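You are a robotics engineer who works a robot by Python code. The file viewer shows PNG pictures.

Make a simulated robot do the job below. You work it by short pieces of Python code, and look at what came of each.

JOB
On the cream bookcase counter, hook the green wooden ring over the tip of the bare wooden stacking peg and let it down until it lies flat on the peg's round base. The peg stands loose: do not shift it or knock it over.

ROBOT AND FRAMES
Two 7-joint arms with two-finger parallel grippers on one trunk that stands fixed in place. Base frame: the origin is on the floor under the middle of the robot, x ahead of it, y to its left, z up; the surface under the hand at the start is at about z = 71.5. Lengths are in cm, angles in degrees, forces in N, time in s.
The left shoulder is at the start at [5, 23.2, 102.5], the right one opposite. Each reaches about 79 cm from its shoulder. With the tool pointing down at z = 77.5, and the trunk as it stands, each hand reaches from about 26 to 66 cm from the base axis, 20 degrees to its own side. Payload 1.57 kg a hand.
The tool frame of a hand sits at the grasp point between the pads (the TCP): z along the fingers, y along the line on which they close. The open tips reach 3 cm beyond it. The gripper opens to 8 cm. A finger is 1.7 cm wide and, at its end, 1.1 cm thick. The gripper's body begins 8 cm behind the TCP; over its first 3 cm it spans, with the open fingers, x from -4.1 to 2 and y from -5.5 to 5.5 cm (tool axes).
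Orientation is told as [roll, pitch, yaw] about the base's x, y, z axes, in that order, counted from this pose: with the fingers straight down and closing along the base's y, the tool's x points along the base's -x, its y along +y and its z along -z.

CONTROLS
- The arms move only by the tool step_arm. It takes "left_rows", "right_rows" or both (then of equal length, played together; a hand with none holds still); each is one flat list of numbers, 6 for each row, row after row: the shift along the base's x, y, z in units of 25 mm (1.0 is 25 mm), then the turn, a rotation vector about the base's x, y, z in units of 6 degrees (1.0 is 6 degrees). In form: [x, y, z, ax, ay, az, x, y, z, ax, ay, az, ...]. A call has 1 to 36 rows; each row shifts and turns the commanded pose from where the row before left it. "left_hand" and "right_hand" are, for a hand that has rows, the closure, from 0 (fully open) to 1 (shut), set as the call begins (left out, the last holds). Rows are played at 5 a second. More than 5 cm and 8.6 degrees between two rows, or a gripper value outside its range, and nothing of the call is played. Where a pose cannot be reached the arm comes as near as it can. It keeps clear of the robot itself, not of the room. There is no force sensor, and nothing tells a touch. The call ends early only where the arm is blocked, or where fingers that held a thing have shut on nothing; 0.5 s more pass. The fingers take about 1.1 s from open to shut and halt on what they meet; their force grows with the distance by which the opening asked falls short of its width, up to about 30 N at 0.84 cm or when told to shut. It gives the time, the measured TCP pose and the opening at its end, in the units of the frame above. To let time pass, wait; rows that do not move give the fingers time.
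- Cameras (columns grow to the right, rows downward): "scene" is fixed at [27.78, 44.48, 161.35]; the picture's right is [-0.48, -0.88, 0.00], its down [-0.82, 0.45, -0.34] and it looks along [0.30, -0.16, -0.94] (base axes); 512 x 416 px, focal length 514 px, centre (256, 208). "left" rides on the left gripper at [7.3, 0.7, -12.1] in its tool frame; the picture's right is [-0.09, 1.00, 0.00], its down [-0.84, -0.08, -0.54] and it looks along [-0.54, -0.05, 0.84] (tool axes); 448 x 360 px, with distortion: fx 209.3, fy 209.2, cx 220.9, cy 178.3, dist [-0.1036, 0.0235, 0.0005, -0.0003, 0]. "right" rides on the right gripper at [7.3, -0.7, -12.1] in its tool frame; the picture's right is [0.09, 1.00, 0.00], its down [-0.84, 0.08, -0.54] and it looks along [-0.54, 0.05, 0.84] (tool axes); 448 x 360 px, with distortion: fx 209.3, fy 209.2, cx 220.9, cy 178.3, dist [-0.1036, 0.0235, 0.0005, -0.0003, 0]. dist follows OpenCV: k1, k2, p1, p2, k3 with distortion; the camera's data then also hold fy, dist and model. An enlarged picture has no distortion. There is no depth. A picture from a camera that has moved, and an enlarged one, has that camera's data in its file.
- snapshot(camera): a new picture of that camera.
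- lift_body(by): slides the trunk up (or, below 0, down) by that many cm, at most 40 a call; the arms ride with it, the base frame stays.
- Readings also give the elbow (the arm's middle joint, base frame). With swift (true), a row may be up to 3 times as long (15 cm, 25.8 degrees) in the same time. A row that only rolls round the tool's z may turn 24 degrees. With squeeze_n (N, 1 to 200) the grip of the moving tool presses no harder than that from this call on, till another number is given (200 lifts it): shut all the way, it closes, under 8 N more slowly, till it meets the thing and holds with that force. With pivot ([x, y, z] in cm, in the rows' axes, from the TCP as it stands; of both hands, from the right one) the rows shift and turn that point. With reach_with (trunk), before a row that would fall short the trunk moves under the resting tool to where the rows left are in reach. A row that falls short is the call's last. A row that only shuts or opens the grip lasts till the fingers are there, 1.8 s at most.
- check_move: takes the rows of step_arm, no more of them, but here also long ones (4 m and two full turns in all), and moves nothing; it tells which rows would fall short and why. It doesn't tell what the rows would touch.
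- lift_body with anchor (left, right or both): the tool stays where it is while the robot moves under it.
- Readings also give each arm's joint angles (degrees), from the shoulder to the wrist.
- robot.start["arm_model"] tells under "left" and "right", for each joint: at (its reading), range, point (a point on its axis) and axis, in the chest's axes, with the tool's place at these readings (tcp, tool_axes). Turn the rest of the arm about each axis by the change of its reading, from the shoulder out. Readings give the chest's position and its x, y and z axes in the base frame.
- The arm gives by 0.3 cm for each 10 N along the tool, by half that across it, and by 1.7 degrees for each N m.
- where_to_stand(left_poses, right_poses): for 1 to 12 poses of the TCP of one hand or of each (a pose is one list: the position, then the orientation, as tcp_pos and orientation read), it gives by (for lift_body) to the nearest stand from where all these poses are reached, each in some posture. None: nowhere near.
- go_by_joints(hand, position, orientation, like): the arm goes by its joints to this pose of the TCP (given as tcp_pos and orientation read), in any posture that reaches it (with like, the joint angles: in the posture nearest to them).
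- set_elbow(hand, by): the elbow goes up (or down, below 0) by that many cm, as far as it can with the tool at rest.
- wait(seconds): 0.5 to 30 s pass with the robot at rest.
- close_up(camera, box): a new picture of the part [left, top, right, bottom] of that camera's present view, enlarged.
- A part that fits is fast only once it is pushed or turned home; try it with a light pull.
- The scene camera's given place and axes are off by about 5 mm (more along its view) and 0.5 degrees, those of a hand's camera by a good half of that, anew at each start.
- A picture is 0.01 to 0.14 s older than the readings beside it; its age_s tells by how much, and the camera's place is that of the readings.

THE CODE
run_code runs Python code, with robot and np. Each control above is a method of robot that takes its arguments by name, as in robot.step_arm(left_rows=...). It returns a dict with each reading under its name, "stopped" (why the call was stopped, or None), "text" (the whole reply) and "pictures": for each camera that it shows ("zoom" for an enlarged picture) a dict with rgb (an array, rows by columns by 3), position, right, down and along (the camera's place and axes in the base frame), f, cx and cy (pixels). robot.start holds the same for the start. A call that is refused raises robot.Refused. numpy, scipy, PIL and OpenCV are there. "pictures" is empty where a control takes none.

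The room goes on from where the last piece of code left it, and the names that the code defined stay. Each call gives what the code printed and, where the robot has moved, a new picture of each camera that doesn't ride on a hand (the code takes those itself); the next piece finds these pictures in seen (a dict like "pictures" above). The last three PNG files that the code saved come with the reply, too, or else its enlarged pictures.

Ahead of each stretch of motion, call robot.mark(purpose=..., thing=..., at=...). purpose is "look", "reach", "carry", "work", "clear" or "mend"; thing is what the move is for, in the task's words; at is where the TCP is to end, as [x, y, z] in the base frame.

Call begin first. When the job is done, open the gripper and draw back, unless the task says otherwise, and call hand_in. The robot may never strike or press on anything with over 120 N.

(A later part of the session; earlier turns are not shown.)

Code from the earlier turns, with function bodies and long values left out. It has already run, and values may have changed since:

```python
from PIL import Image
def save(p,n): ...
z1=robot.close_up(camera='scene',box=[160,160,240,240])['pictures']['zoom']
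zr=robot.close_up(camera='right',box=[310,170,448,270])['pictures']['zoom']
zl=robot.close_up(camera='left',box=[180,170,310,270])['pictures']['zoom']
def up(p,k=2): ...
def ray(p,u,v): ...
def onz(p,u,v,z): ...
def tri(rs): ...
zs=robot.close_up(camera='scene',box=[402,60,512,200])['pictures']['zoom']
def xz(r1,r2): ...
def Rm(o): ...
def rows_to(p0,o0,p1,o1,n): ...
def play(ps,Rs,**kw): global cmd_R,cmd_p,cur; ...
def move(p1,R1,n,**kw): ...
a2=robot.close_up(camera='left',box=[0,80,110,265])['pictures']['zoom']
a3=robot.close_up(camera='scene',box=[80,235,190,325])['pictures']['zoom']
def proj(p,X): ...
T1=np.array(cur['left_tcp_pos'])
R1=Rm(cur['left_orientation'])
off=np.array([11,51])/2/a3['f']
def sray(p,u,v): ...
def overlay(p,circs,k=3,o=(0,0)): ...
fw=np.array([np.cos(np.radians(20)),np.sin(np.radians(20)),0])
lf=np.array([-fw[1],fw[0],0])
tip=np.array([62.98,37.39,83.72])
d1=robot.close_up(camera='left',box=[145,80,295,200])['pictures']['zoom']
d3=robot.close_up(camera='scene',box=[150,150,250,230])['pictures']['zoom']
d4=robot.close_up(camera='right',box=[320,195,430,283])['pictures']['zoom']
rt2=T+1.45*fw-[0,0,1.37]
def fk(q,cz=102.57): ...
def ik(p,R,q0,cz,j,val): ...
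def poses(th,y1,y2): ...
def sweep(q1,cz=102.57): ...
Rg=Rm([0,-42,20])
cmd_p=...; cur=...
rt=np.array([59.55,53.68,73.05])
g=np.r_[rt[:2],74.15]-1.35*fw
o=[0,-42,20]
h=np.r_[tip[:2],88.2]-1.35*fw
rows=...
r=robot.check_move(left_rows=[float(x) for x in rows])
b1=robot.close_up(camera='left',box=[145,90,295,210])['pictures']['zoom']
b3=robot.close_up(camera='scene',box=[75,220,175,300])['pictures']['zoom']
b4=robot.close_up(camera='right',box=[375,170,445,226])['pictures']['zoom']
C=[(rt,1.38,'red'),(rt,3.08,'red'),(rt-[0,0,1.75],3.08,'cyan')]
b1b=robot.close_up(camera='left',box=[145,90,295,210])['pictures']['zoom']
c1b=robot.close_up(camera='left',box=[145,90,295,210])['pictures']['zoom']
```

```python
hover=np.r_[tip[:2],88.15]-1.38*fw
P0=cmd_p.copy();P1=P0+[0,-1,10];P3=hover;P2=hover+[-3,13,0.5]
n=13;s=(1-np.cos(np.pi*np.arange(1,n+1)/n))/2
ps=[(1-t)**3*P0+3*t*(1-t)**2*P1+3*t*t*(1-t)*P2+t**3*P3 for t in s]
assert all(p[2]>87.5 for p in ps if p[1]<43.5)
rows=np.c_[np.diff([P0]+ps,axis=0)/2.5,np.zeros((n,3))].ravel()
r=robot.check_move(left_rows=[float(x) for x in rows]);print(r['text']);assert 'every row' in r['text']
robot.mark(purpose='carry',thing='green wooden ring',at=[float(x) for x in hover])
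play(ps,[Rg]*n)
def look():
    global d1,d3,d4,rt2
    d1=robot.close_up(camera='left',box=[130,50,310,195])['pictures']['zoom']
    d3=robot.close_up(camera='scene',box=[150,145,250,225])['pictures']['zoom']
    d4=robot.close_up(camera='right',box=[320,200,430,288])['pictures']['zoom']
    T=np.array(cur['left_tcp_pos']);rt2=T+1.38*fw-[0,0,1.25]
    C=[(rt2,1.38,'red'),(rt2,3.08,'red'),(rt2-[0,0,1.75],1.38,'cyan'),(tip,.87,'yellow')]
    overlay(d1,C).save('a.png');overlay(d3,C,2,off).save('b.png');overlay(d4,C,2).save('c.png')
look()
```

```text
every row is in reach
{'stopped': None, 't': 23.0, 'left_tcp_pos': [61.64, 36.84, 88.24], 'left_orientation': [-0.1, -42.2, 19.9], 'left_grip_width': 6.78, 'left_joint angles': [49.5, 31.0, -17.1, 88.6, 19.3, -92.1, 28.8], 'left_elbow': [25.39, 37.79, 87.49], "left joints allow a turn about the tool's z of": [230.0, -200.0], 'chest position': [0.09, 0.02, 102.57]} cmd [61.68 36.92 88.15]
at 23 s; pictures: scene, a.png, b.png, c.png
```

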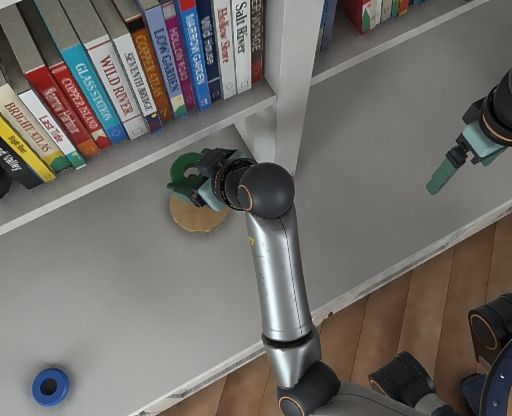

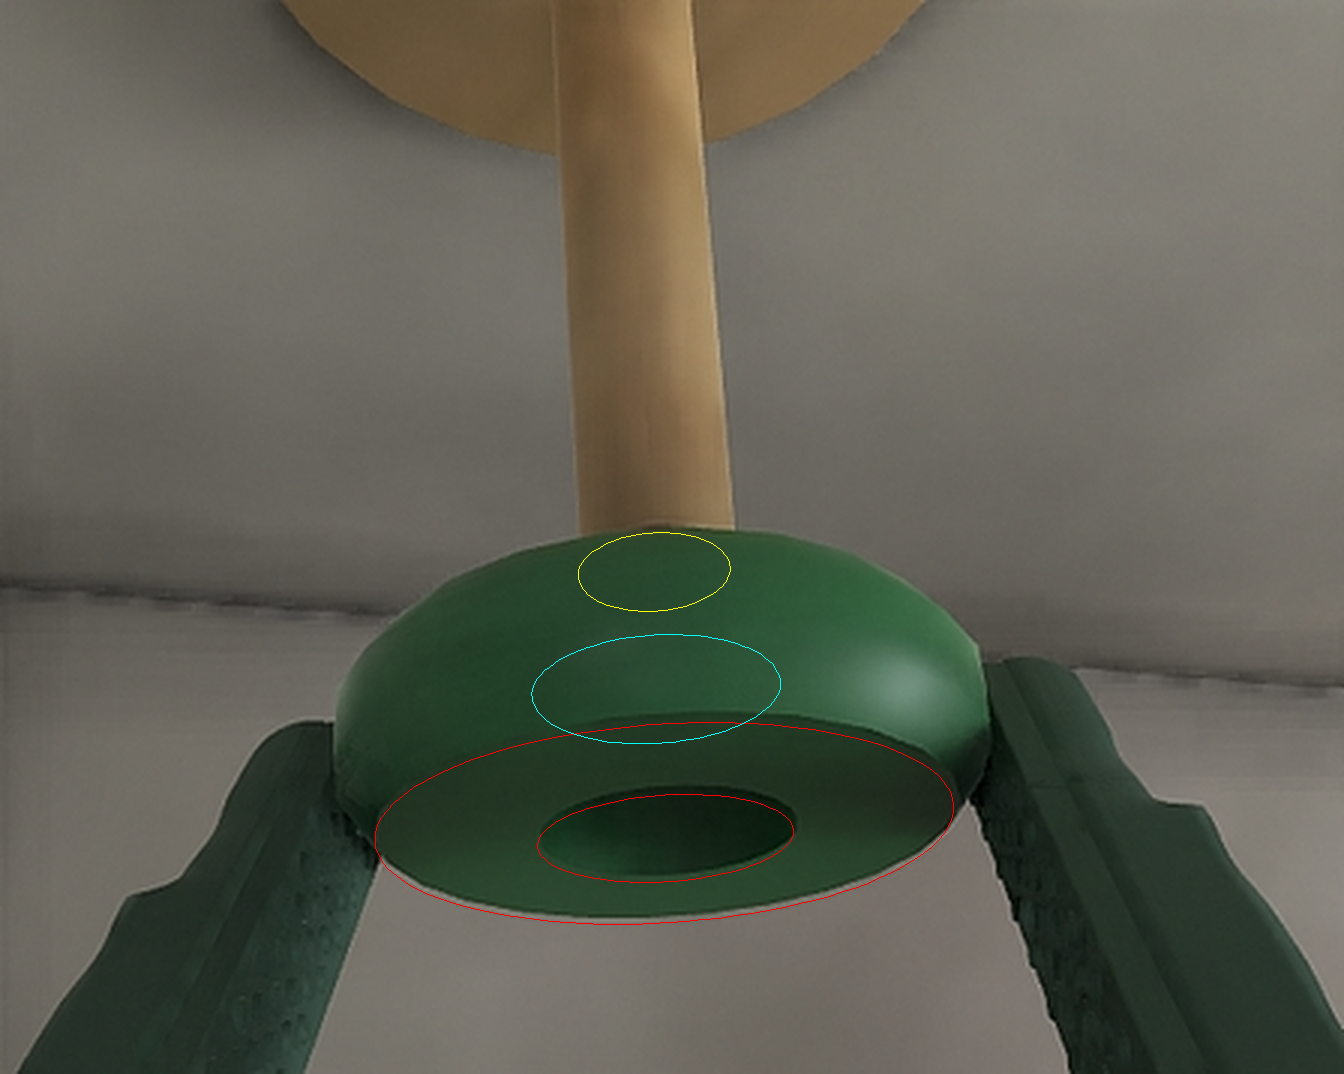

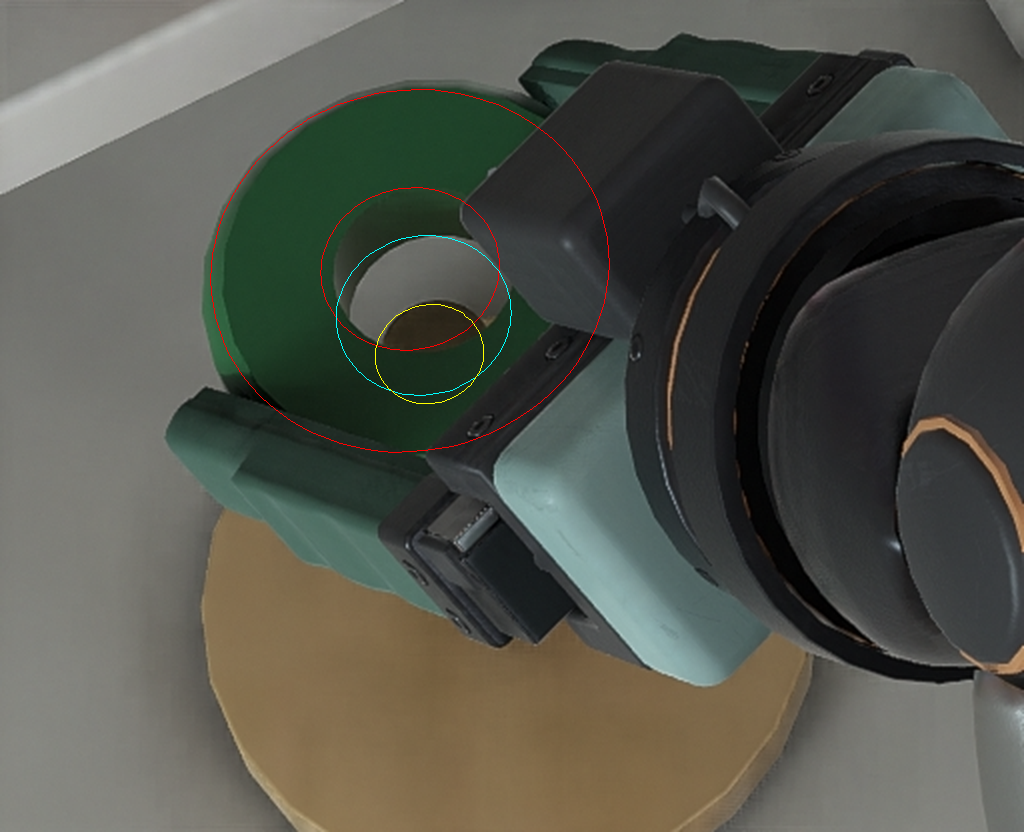

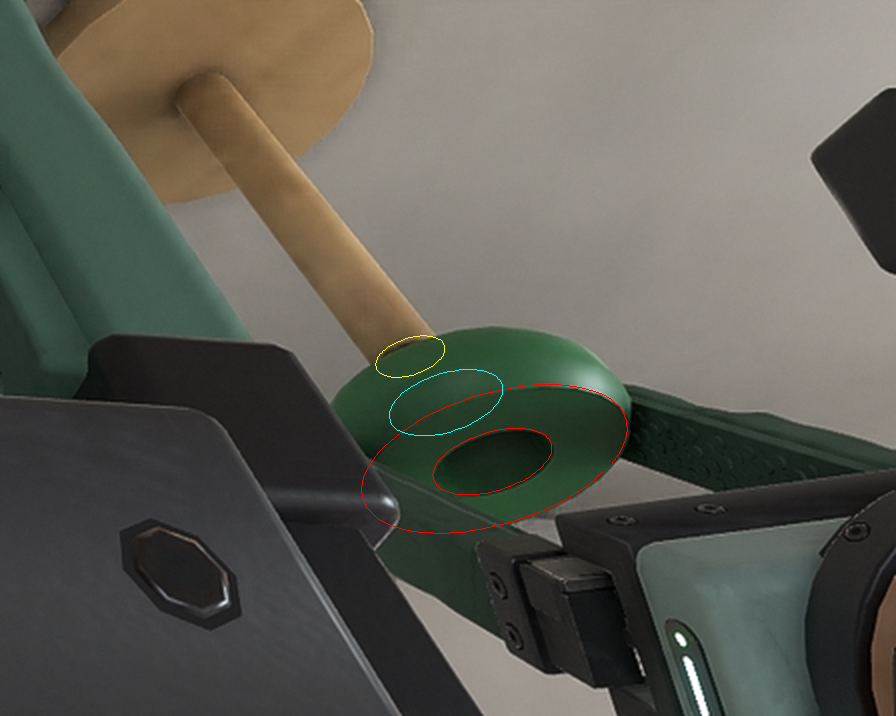

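```python
tgt=cmd_p+[0.07,0.09,-4.6]
robot.mark(purpose='carry',thing='green wooden ring',at=[float(tgt[0]),float(tgt[1]),75.75])
move(tgt,Rg,6)
look()
```

```text
{'stopped': None, 't': 24.6, 'left_tcp_pos': [61.78, 36.81, 83.51], 'left_orientation': [-0.1, -42.2, 19.9], 'left_grip_width': 6.78, 'left_joint angles': [43.7, 30.7, -17.2, 88.0, 17.7, -86.1, 30.0], 'left_elbow': [24.04, 37.62, 85.24], "left joints allow a turn about the tool's z of": [230.0, -190.0], 'chest position': [0.09, 0.02, 102.57]} cmd [61.75 37.01 83.55]
at 25 s; pictures: scene, a.png, b.png, c.png
```

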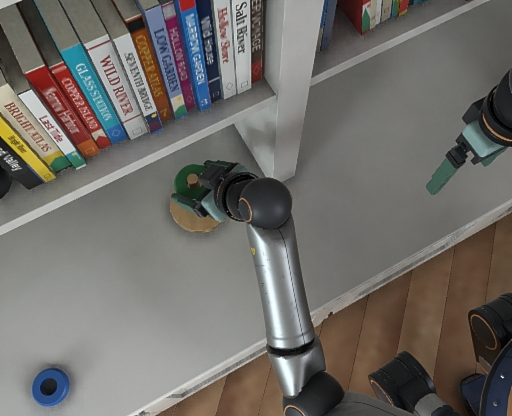

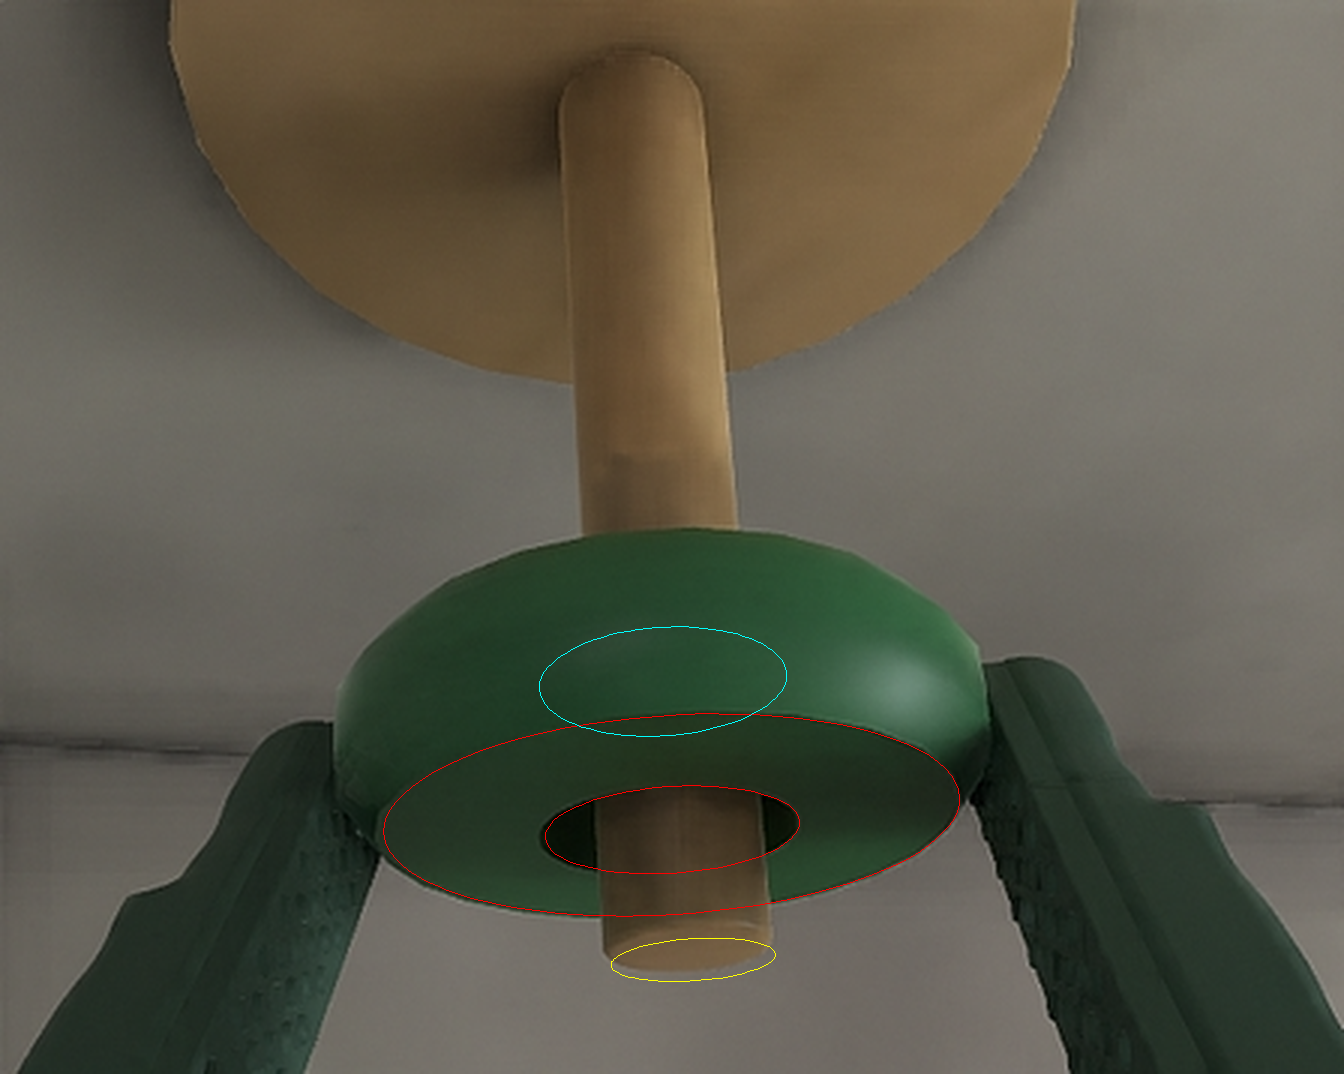

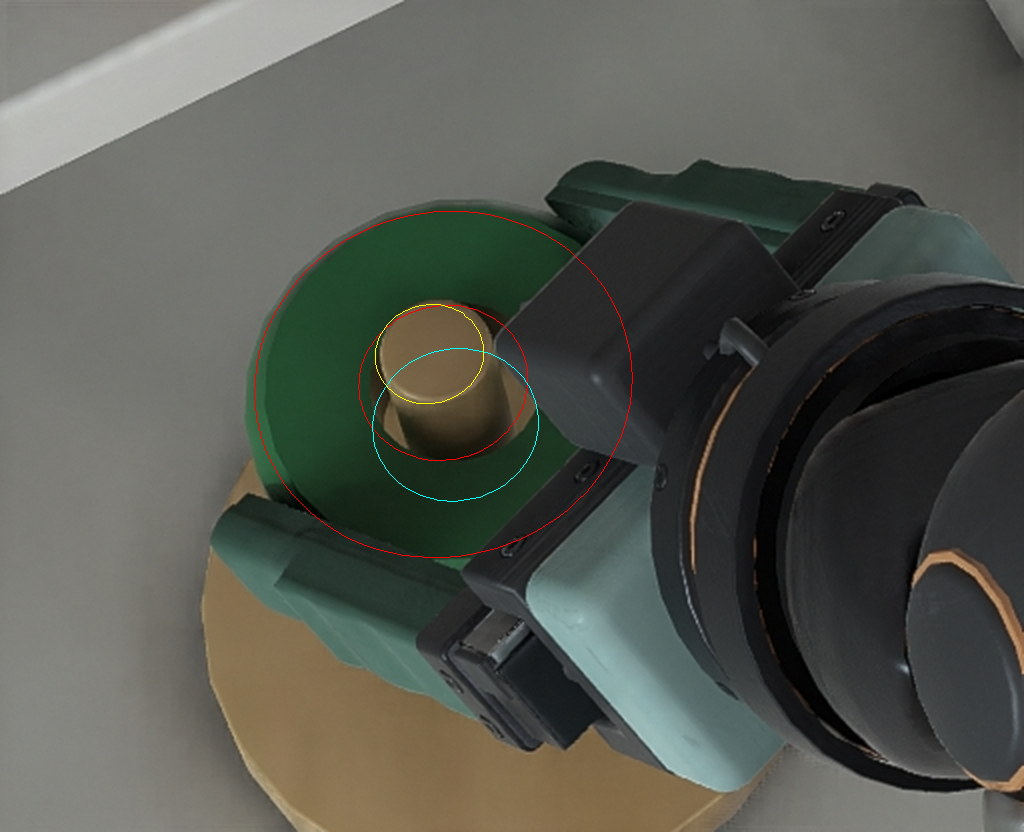

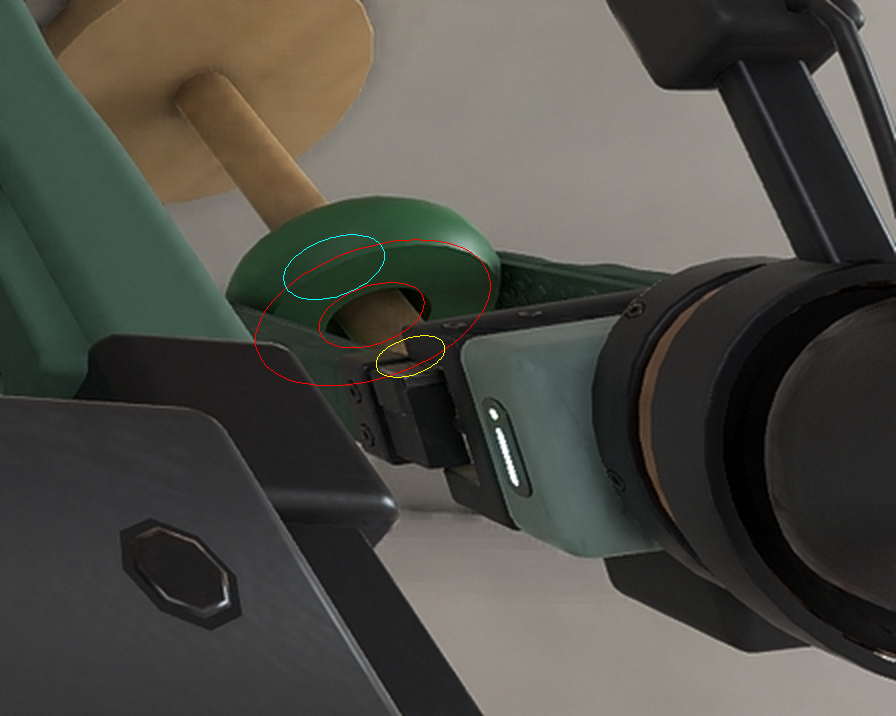

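```python
def tray(r,T,R): return R.T@(r[0]-T),R.T@r[1]
T=np.array(cur['left_tcp_pos']);R=Rm(cur['left_orientation'])
bx=tri([tray(sray(d3,495/2,345/2),T,R),tray(sray(a3,386/2,495/2),T1,R1),tray(sray(zs,727/2,345/2),np.array([40.78,5.08,96.89]),Rm([0,0,0]))])
print(bx, (R@bx[0])@fw,(R@bx[0])[2])
pb=np.array([62.92,37.42,72.8])
Cb=[(pb,5.5,'red'),(pb-[0,0,1.3],5.5,'cyan'),(pb-[0,0,1.5],5.5,'yellow')]
overlay(a2,Cb).save('a.png');overlay(zl,Cb,4).crop((100,400,800,1000)).save('b.png')
```

```text
(array([-3.8520096 ,  1.40120871, -8.27867448]), [np.float64(0.07939156729605368), np.float64(0.2334444148389424), np.float64(0.312162778749239)]) -2.7032435684697247 8.718533229574069
at 25 s; pictures: a.png, b.png
```

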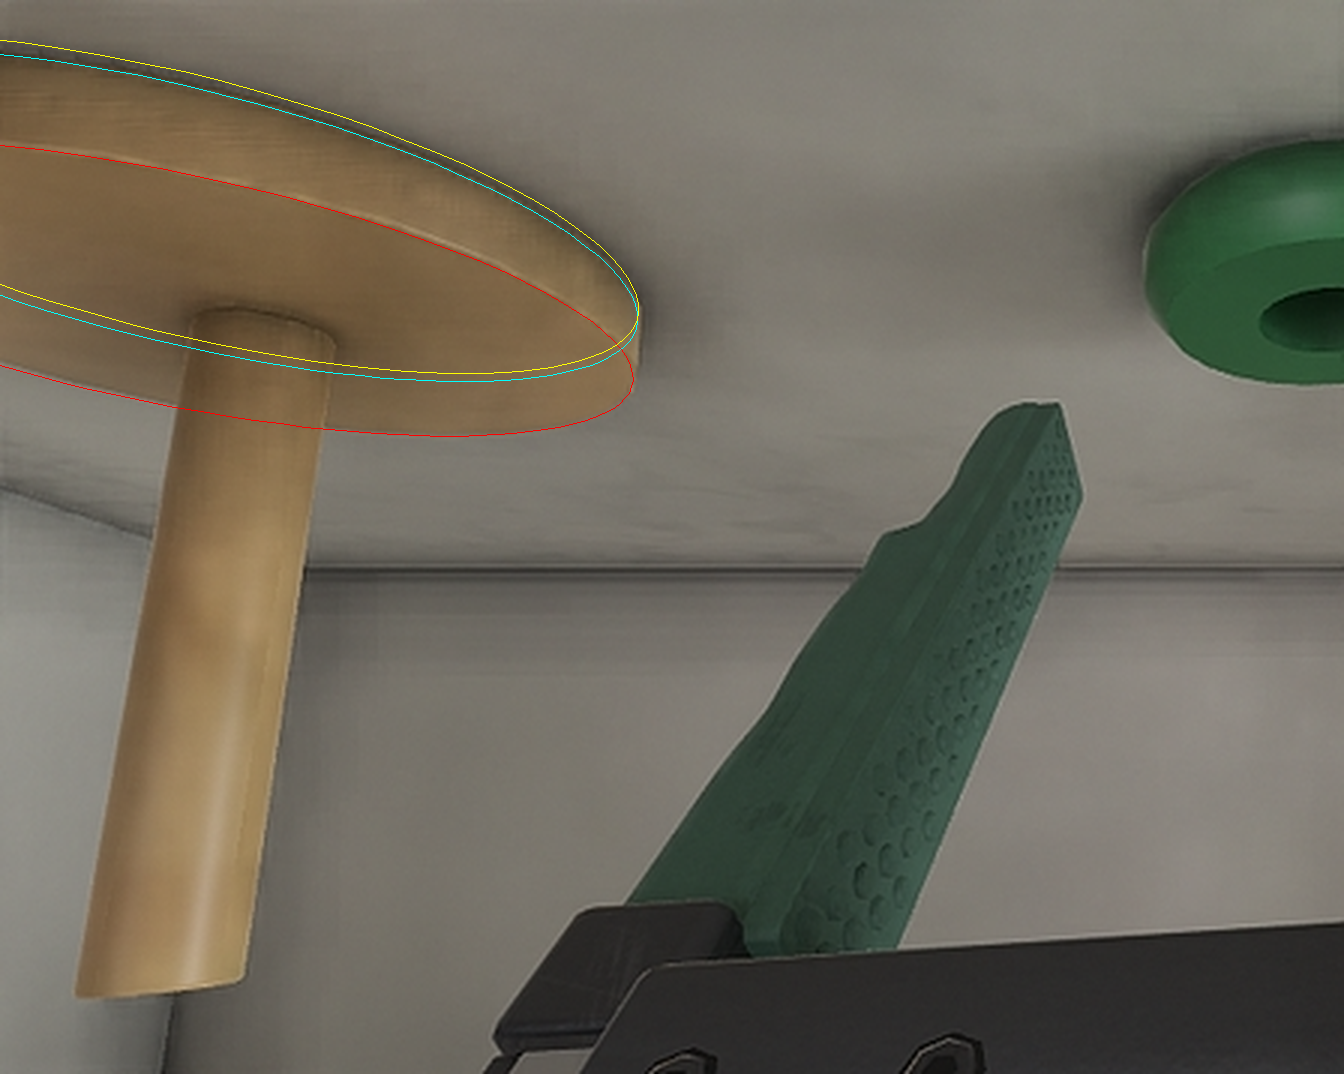

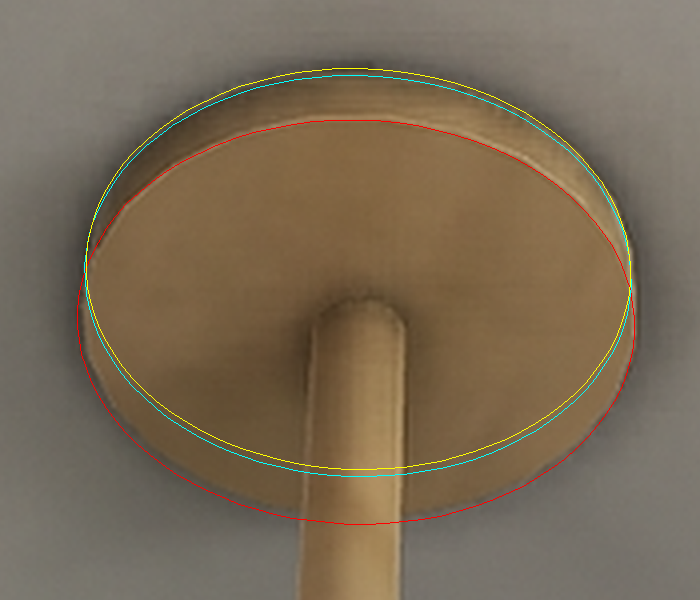

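```python
tgt=np.r_[cmd_p[:2],75.76]+0.06*lf
robot.mark(purpose='carry',thing='green wooden ring',at=[float(x) for x in tgt])
move(tgt,Rg,9)
look()
overlay(d1,[(pb,5.5,'red'),(rt2,3.08,'red')]).save('a.png')
```

```text
{'stopped': None, 't': 26.7, 'left_tcp_pos': [61.77, 37.12, 75.66], 'left_orientation': [-0.1, -42.2, 19.9], 'left_grip_width': 6.78, 'left_joint angles': [35.8, 29.6, -17.7, 83.6, 14.6, -74.6, 31.6], 'left_elbow': [21.65, 36.93, 82.36], "left joints allow a turn about the tool's z of": [240.0, -150.0], 'chest position': [0.09, 0.02, 102.57]} cmd [61.73 37.06 75.76]
at 27 s; pictures: scene, b.png, c.png, a.png
```

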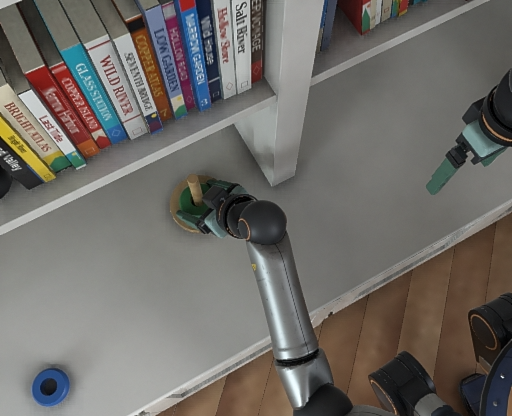

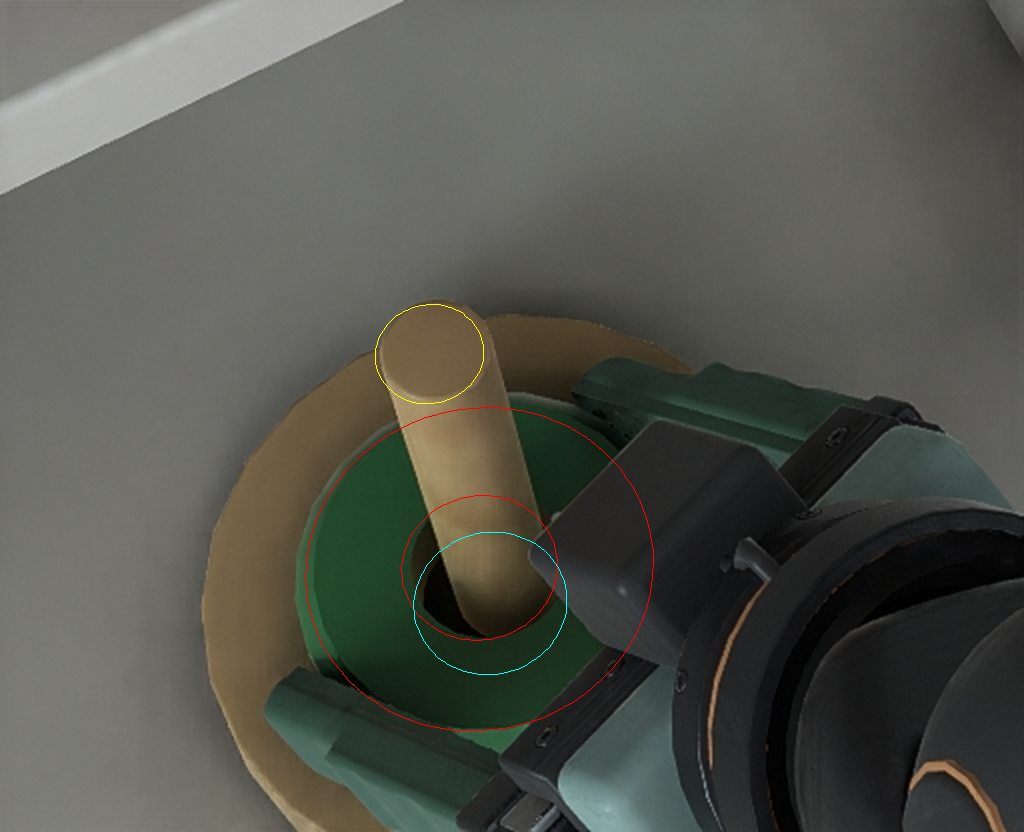

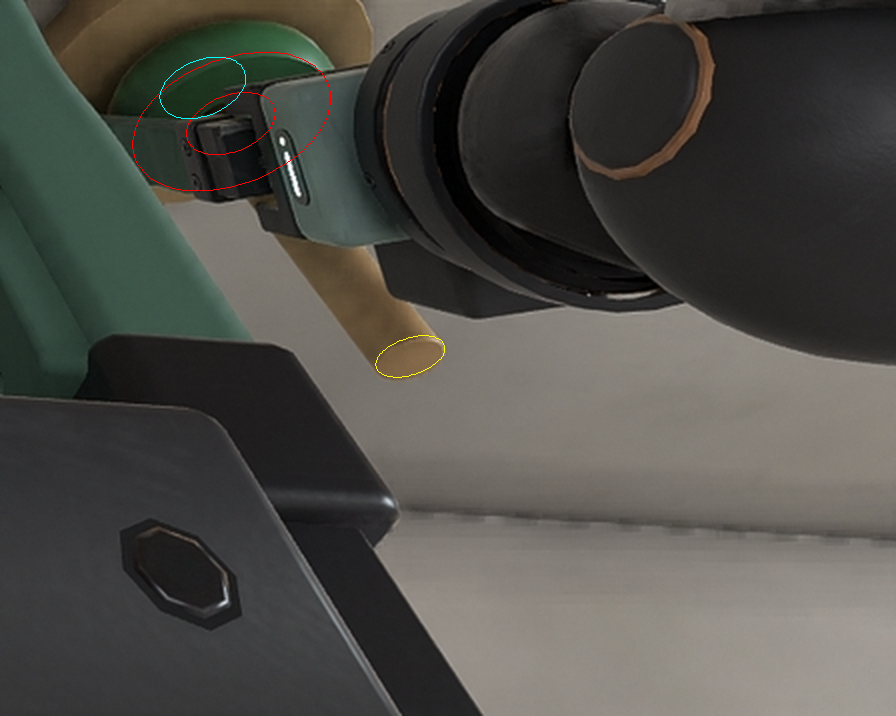

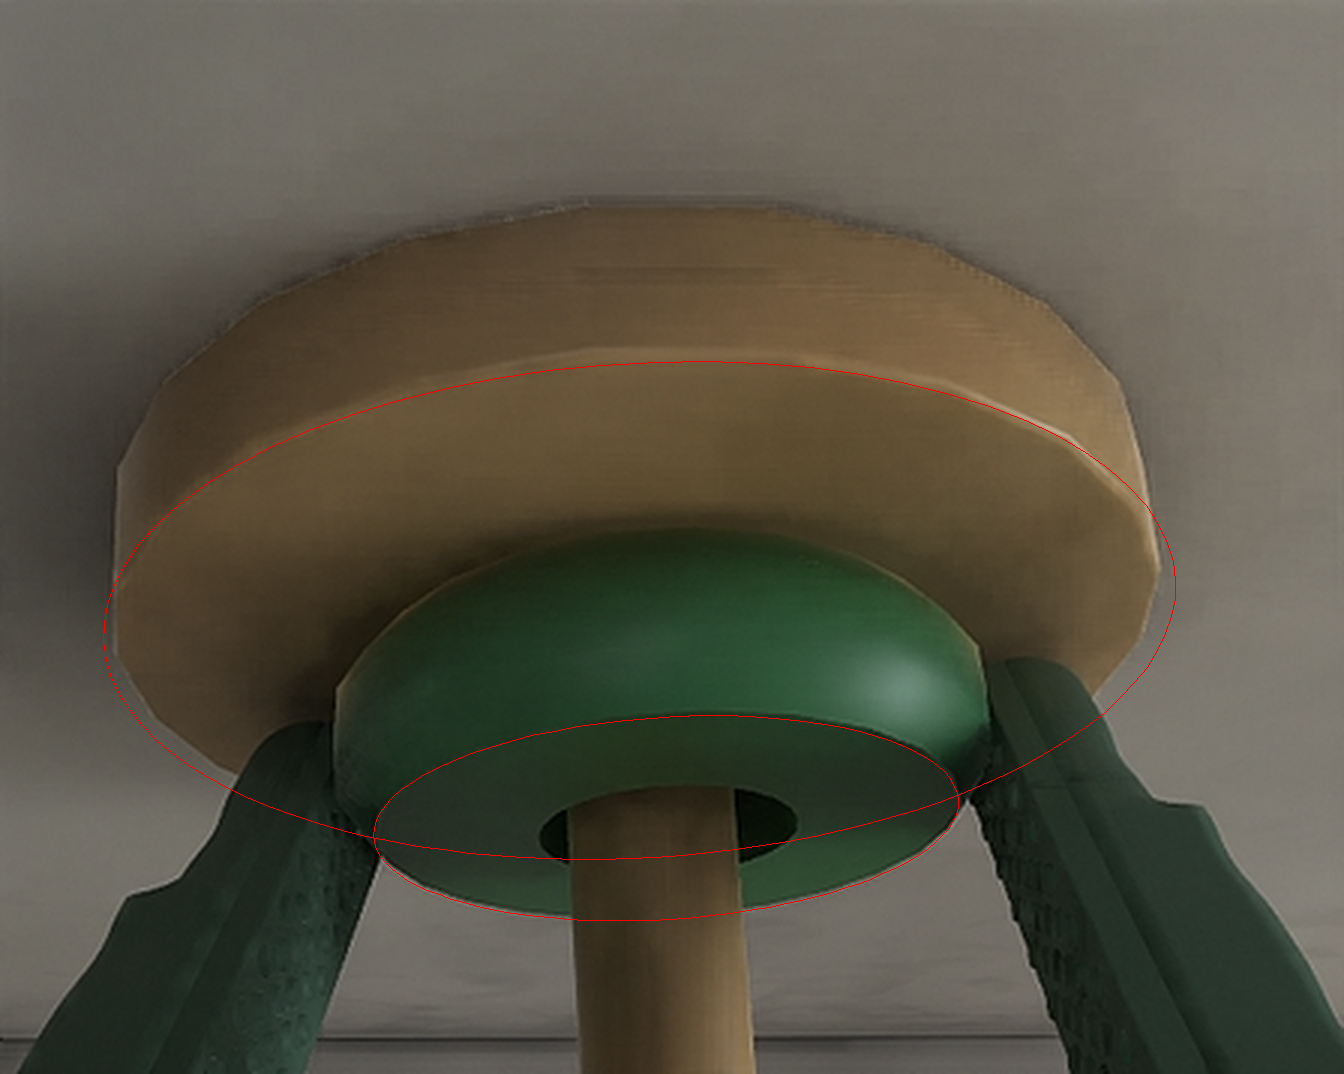

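```python
end=cmd_p-13*fw+[0,0,10]
robot.mark(purpose='clear',thing='green wooden ring',at=[float(x) for x in end])
move(cmd_p,Rg,1,left_hand=0.0)
assert cur['left_grip_width']>7.7
move(end,Rg,8)
y1=robot.close_up(camera='scene',box=[160,160,240,240])['pictures']['zoom']
y2=robot.close_up(camera='right',box=[310,170,448,270])['pictures']['zoom']
y3=robot.close_up(camera='left',box=[130,70,310,215])['pictures']['zoom']
Image.fromarray(np.hstack([z1['rgb'],y1['rgb']])).save('a.png');Image.fromarray(np.hstack([zr['rgb'],y2['rgb']])).save('b.png');up(y3).rotate(180).save('c.png')
```

```text
{'stopped': None, 't': 27.3, 'left_tcp_pos': [61.74, 37.07, 75.7], 'left_orientation': [-0.1, -42.2, 19.9], 'left_grip_width': 7.99, 'left_joint angles': [35.8, 29.6, -17.7, 83.8, 14.6, -74.8, 31.6], 'left_elbow': [21.65, 36.93, 82.36], "left joints allow a turn about the tool's z of": [240.0, -150.0], 'chest position': [0.09, 0.02, 102.57]} cmd [61.73 37.06 75.76]
{'stopped': None, 't': 29.4, 'left_tcp_pos': [49.41, 32.55, 85.71], 'left_orientation': [-0.1, -42.2, 19.9], 'left_grip_width': 7.99, 'left_joint angles': [29.6, 35.8, -12.8, 122.0, 19.6, -105.0, 40.4], 'left_elbow': [18.24, 40.03, 82.19], "left joints allow a turn about the tool's z of": [250.0, -120.0], 'chest position': [0.09, 0.02, 102.61]} cmd [49.52 32.62 85.76]
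at 29 s; pictures: scene, a.png, b.png, c.png
```

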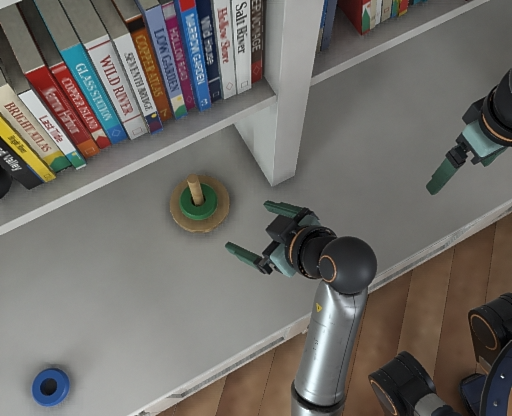

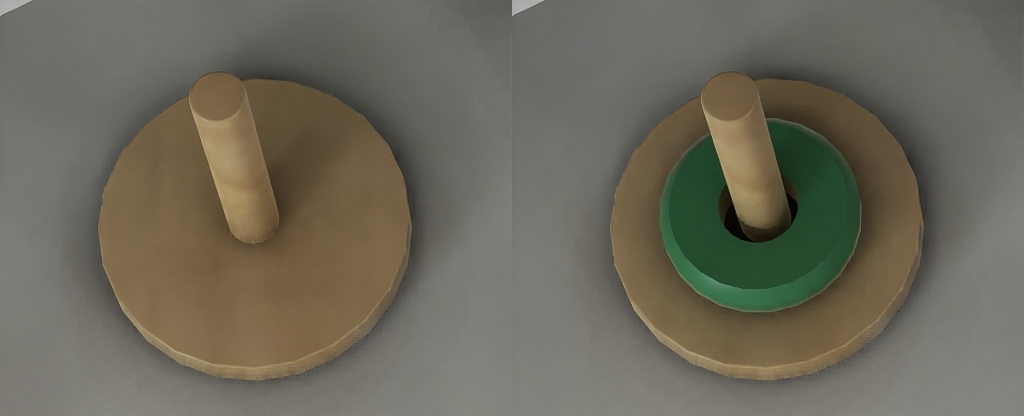

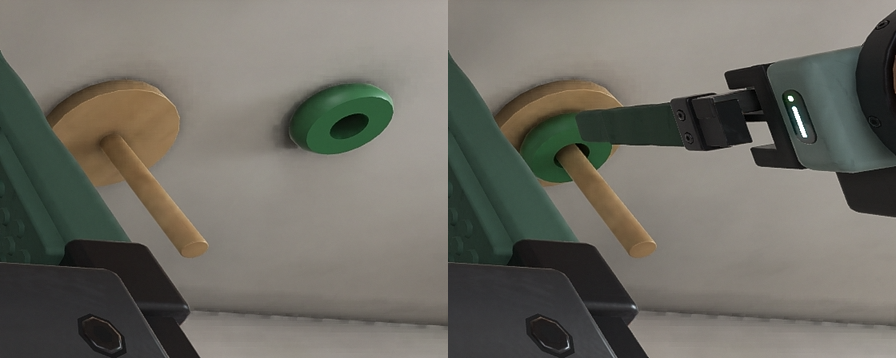

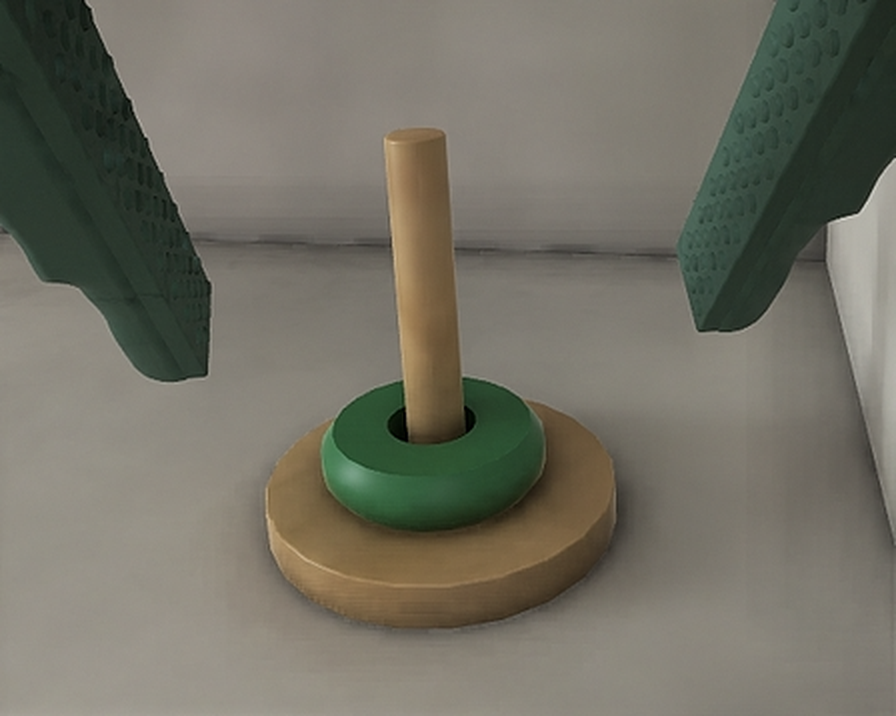

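Request:
hand_in()

```text
Handed in.
```

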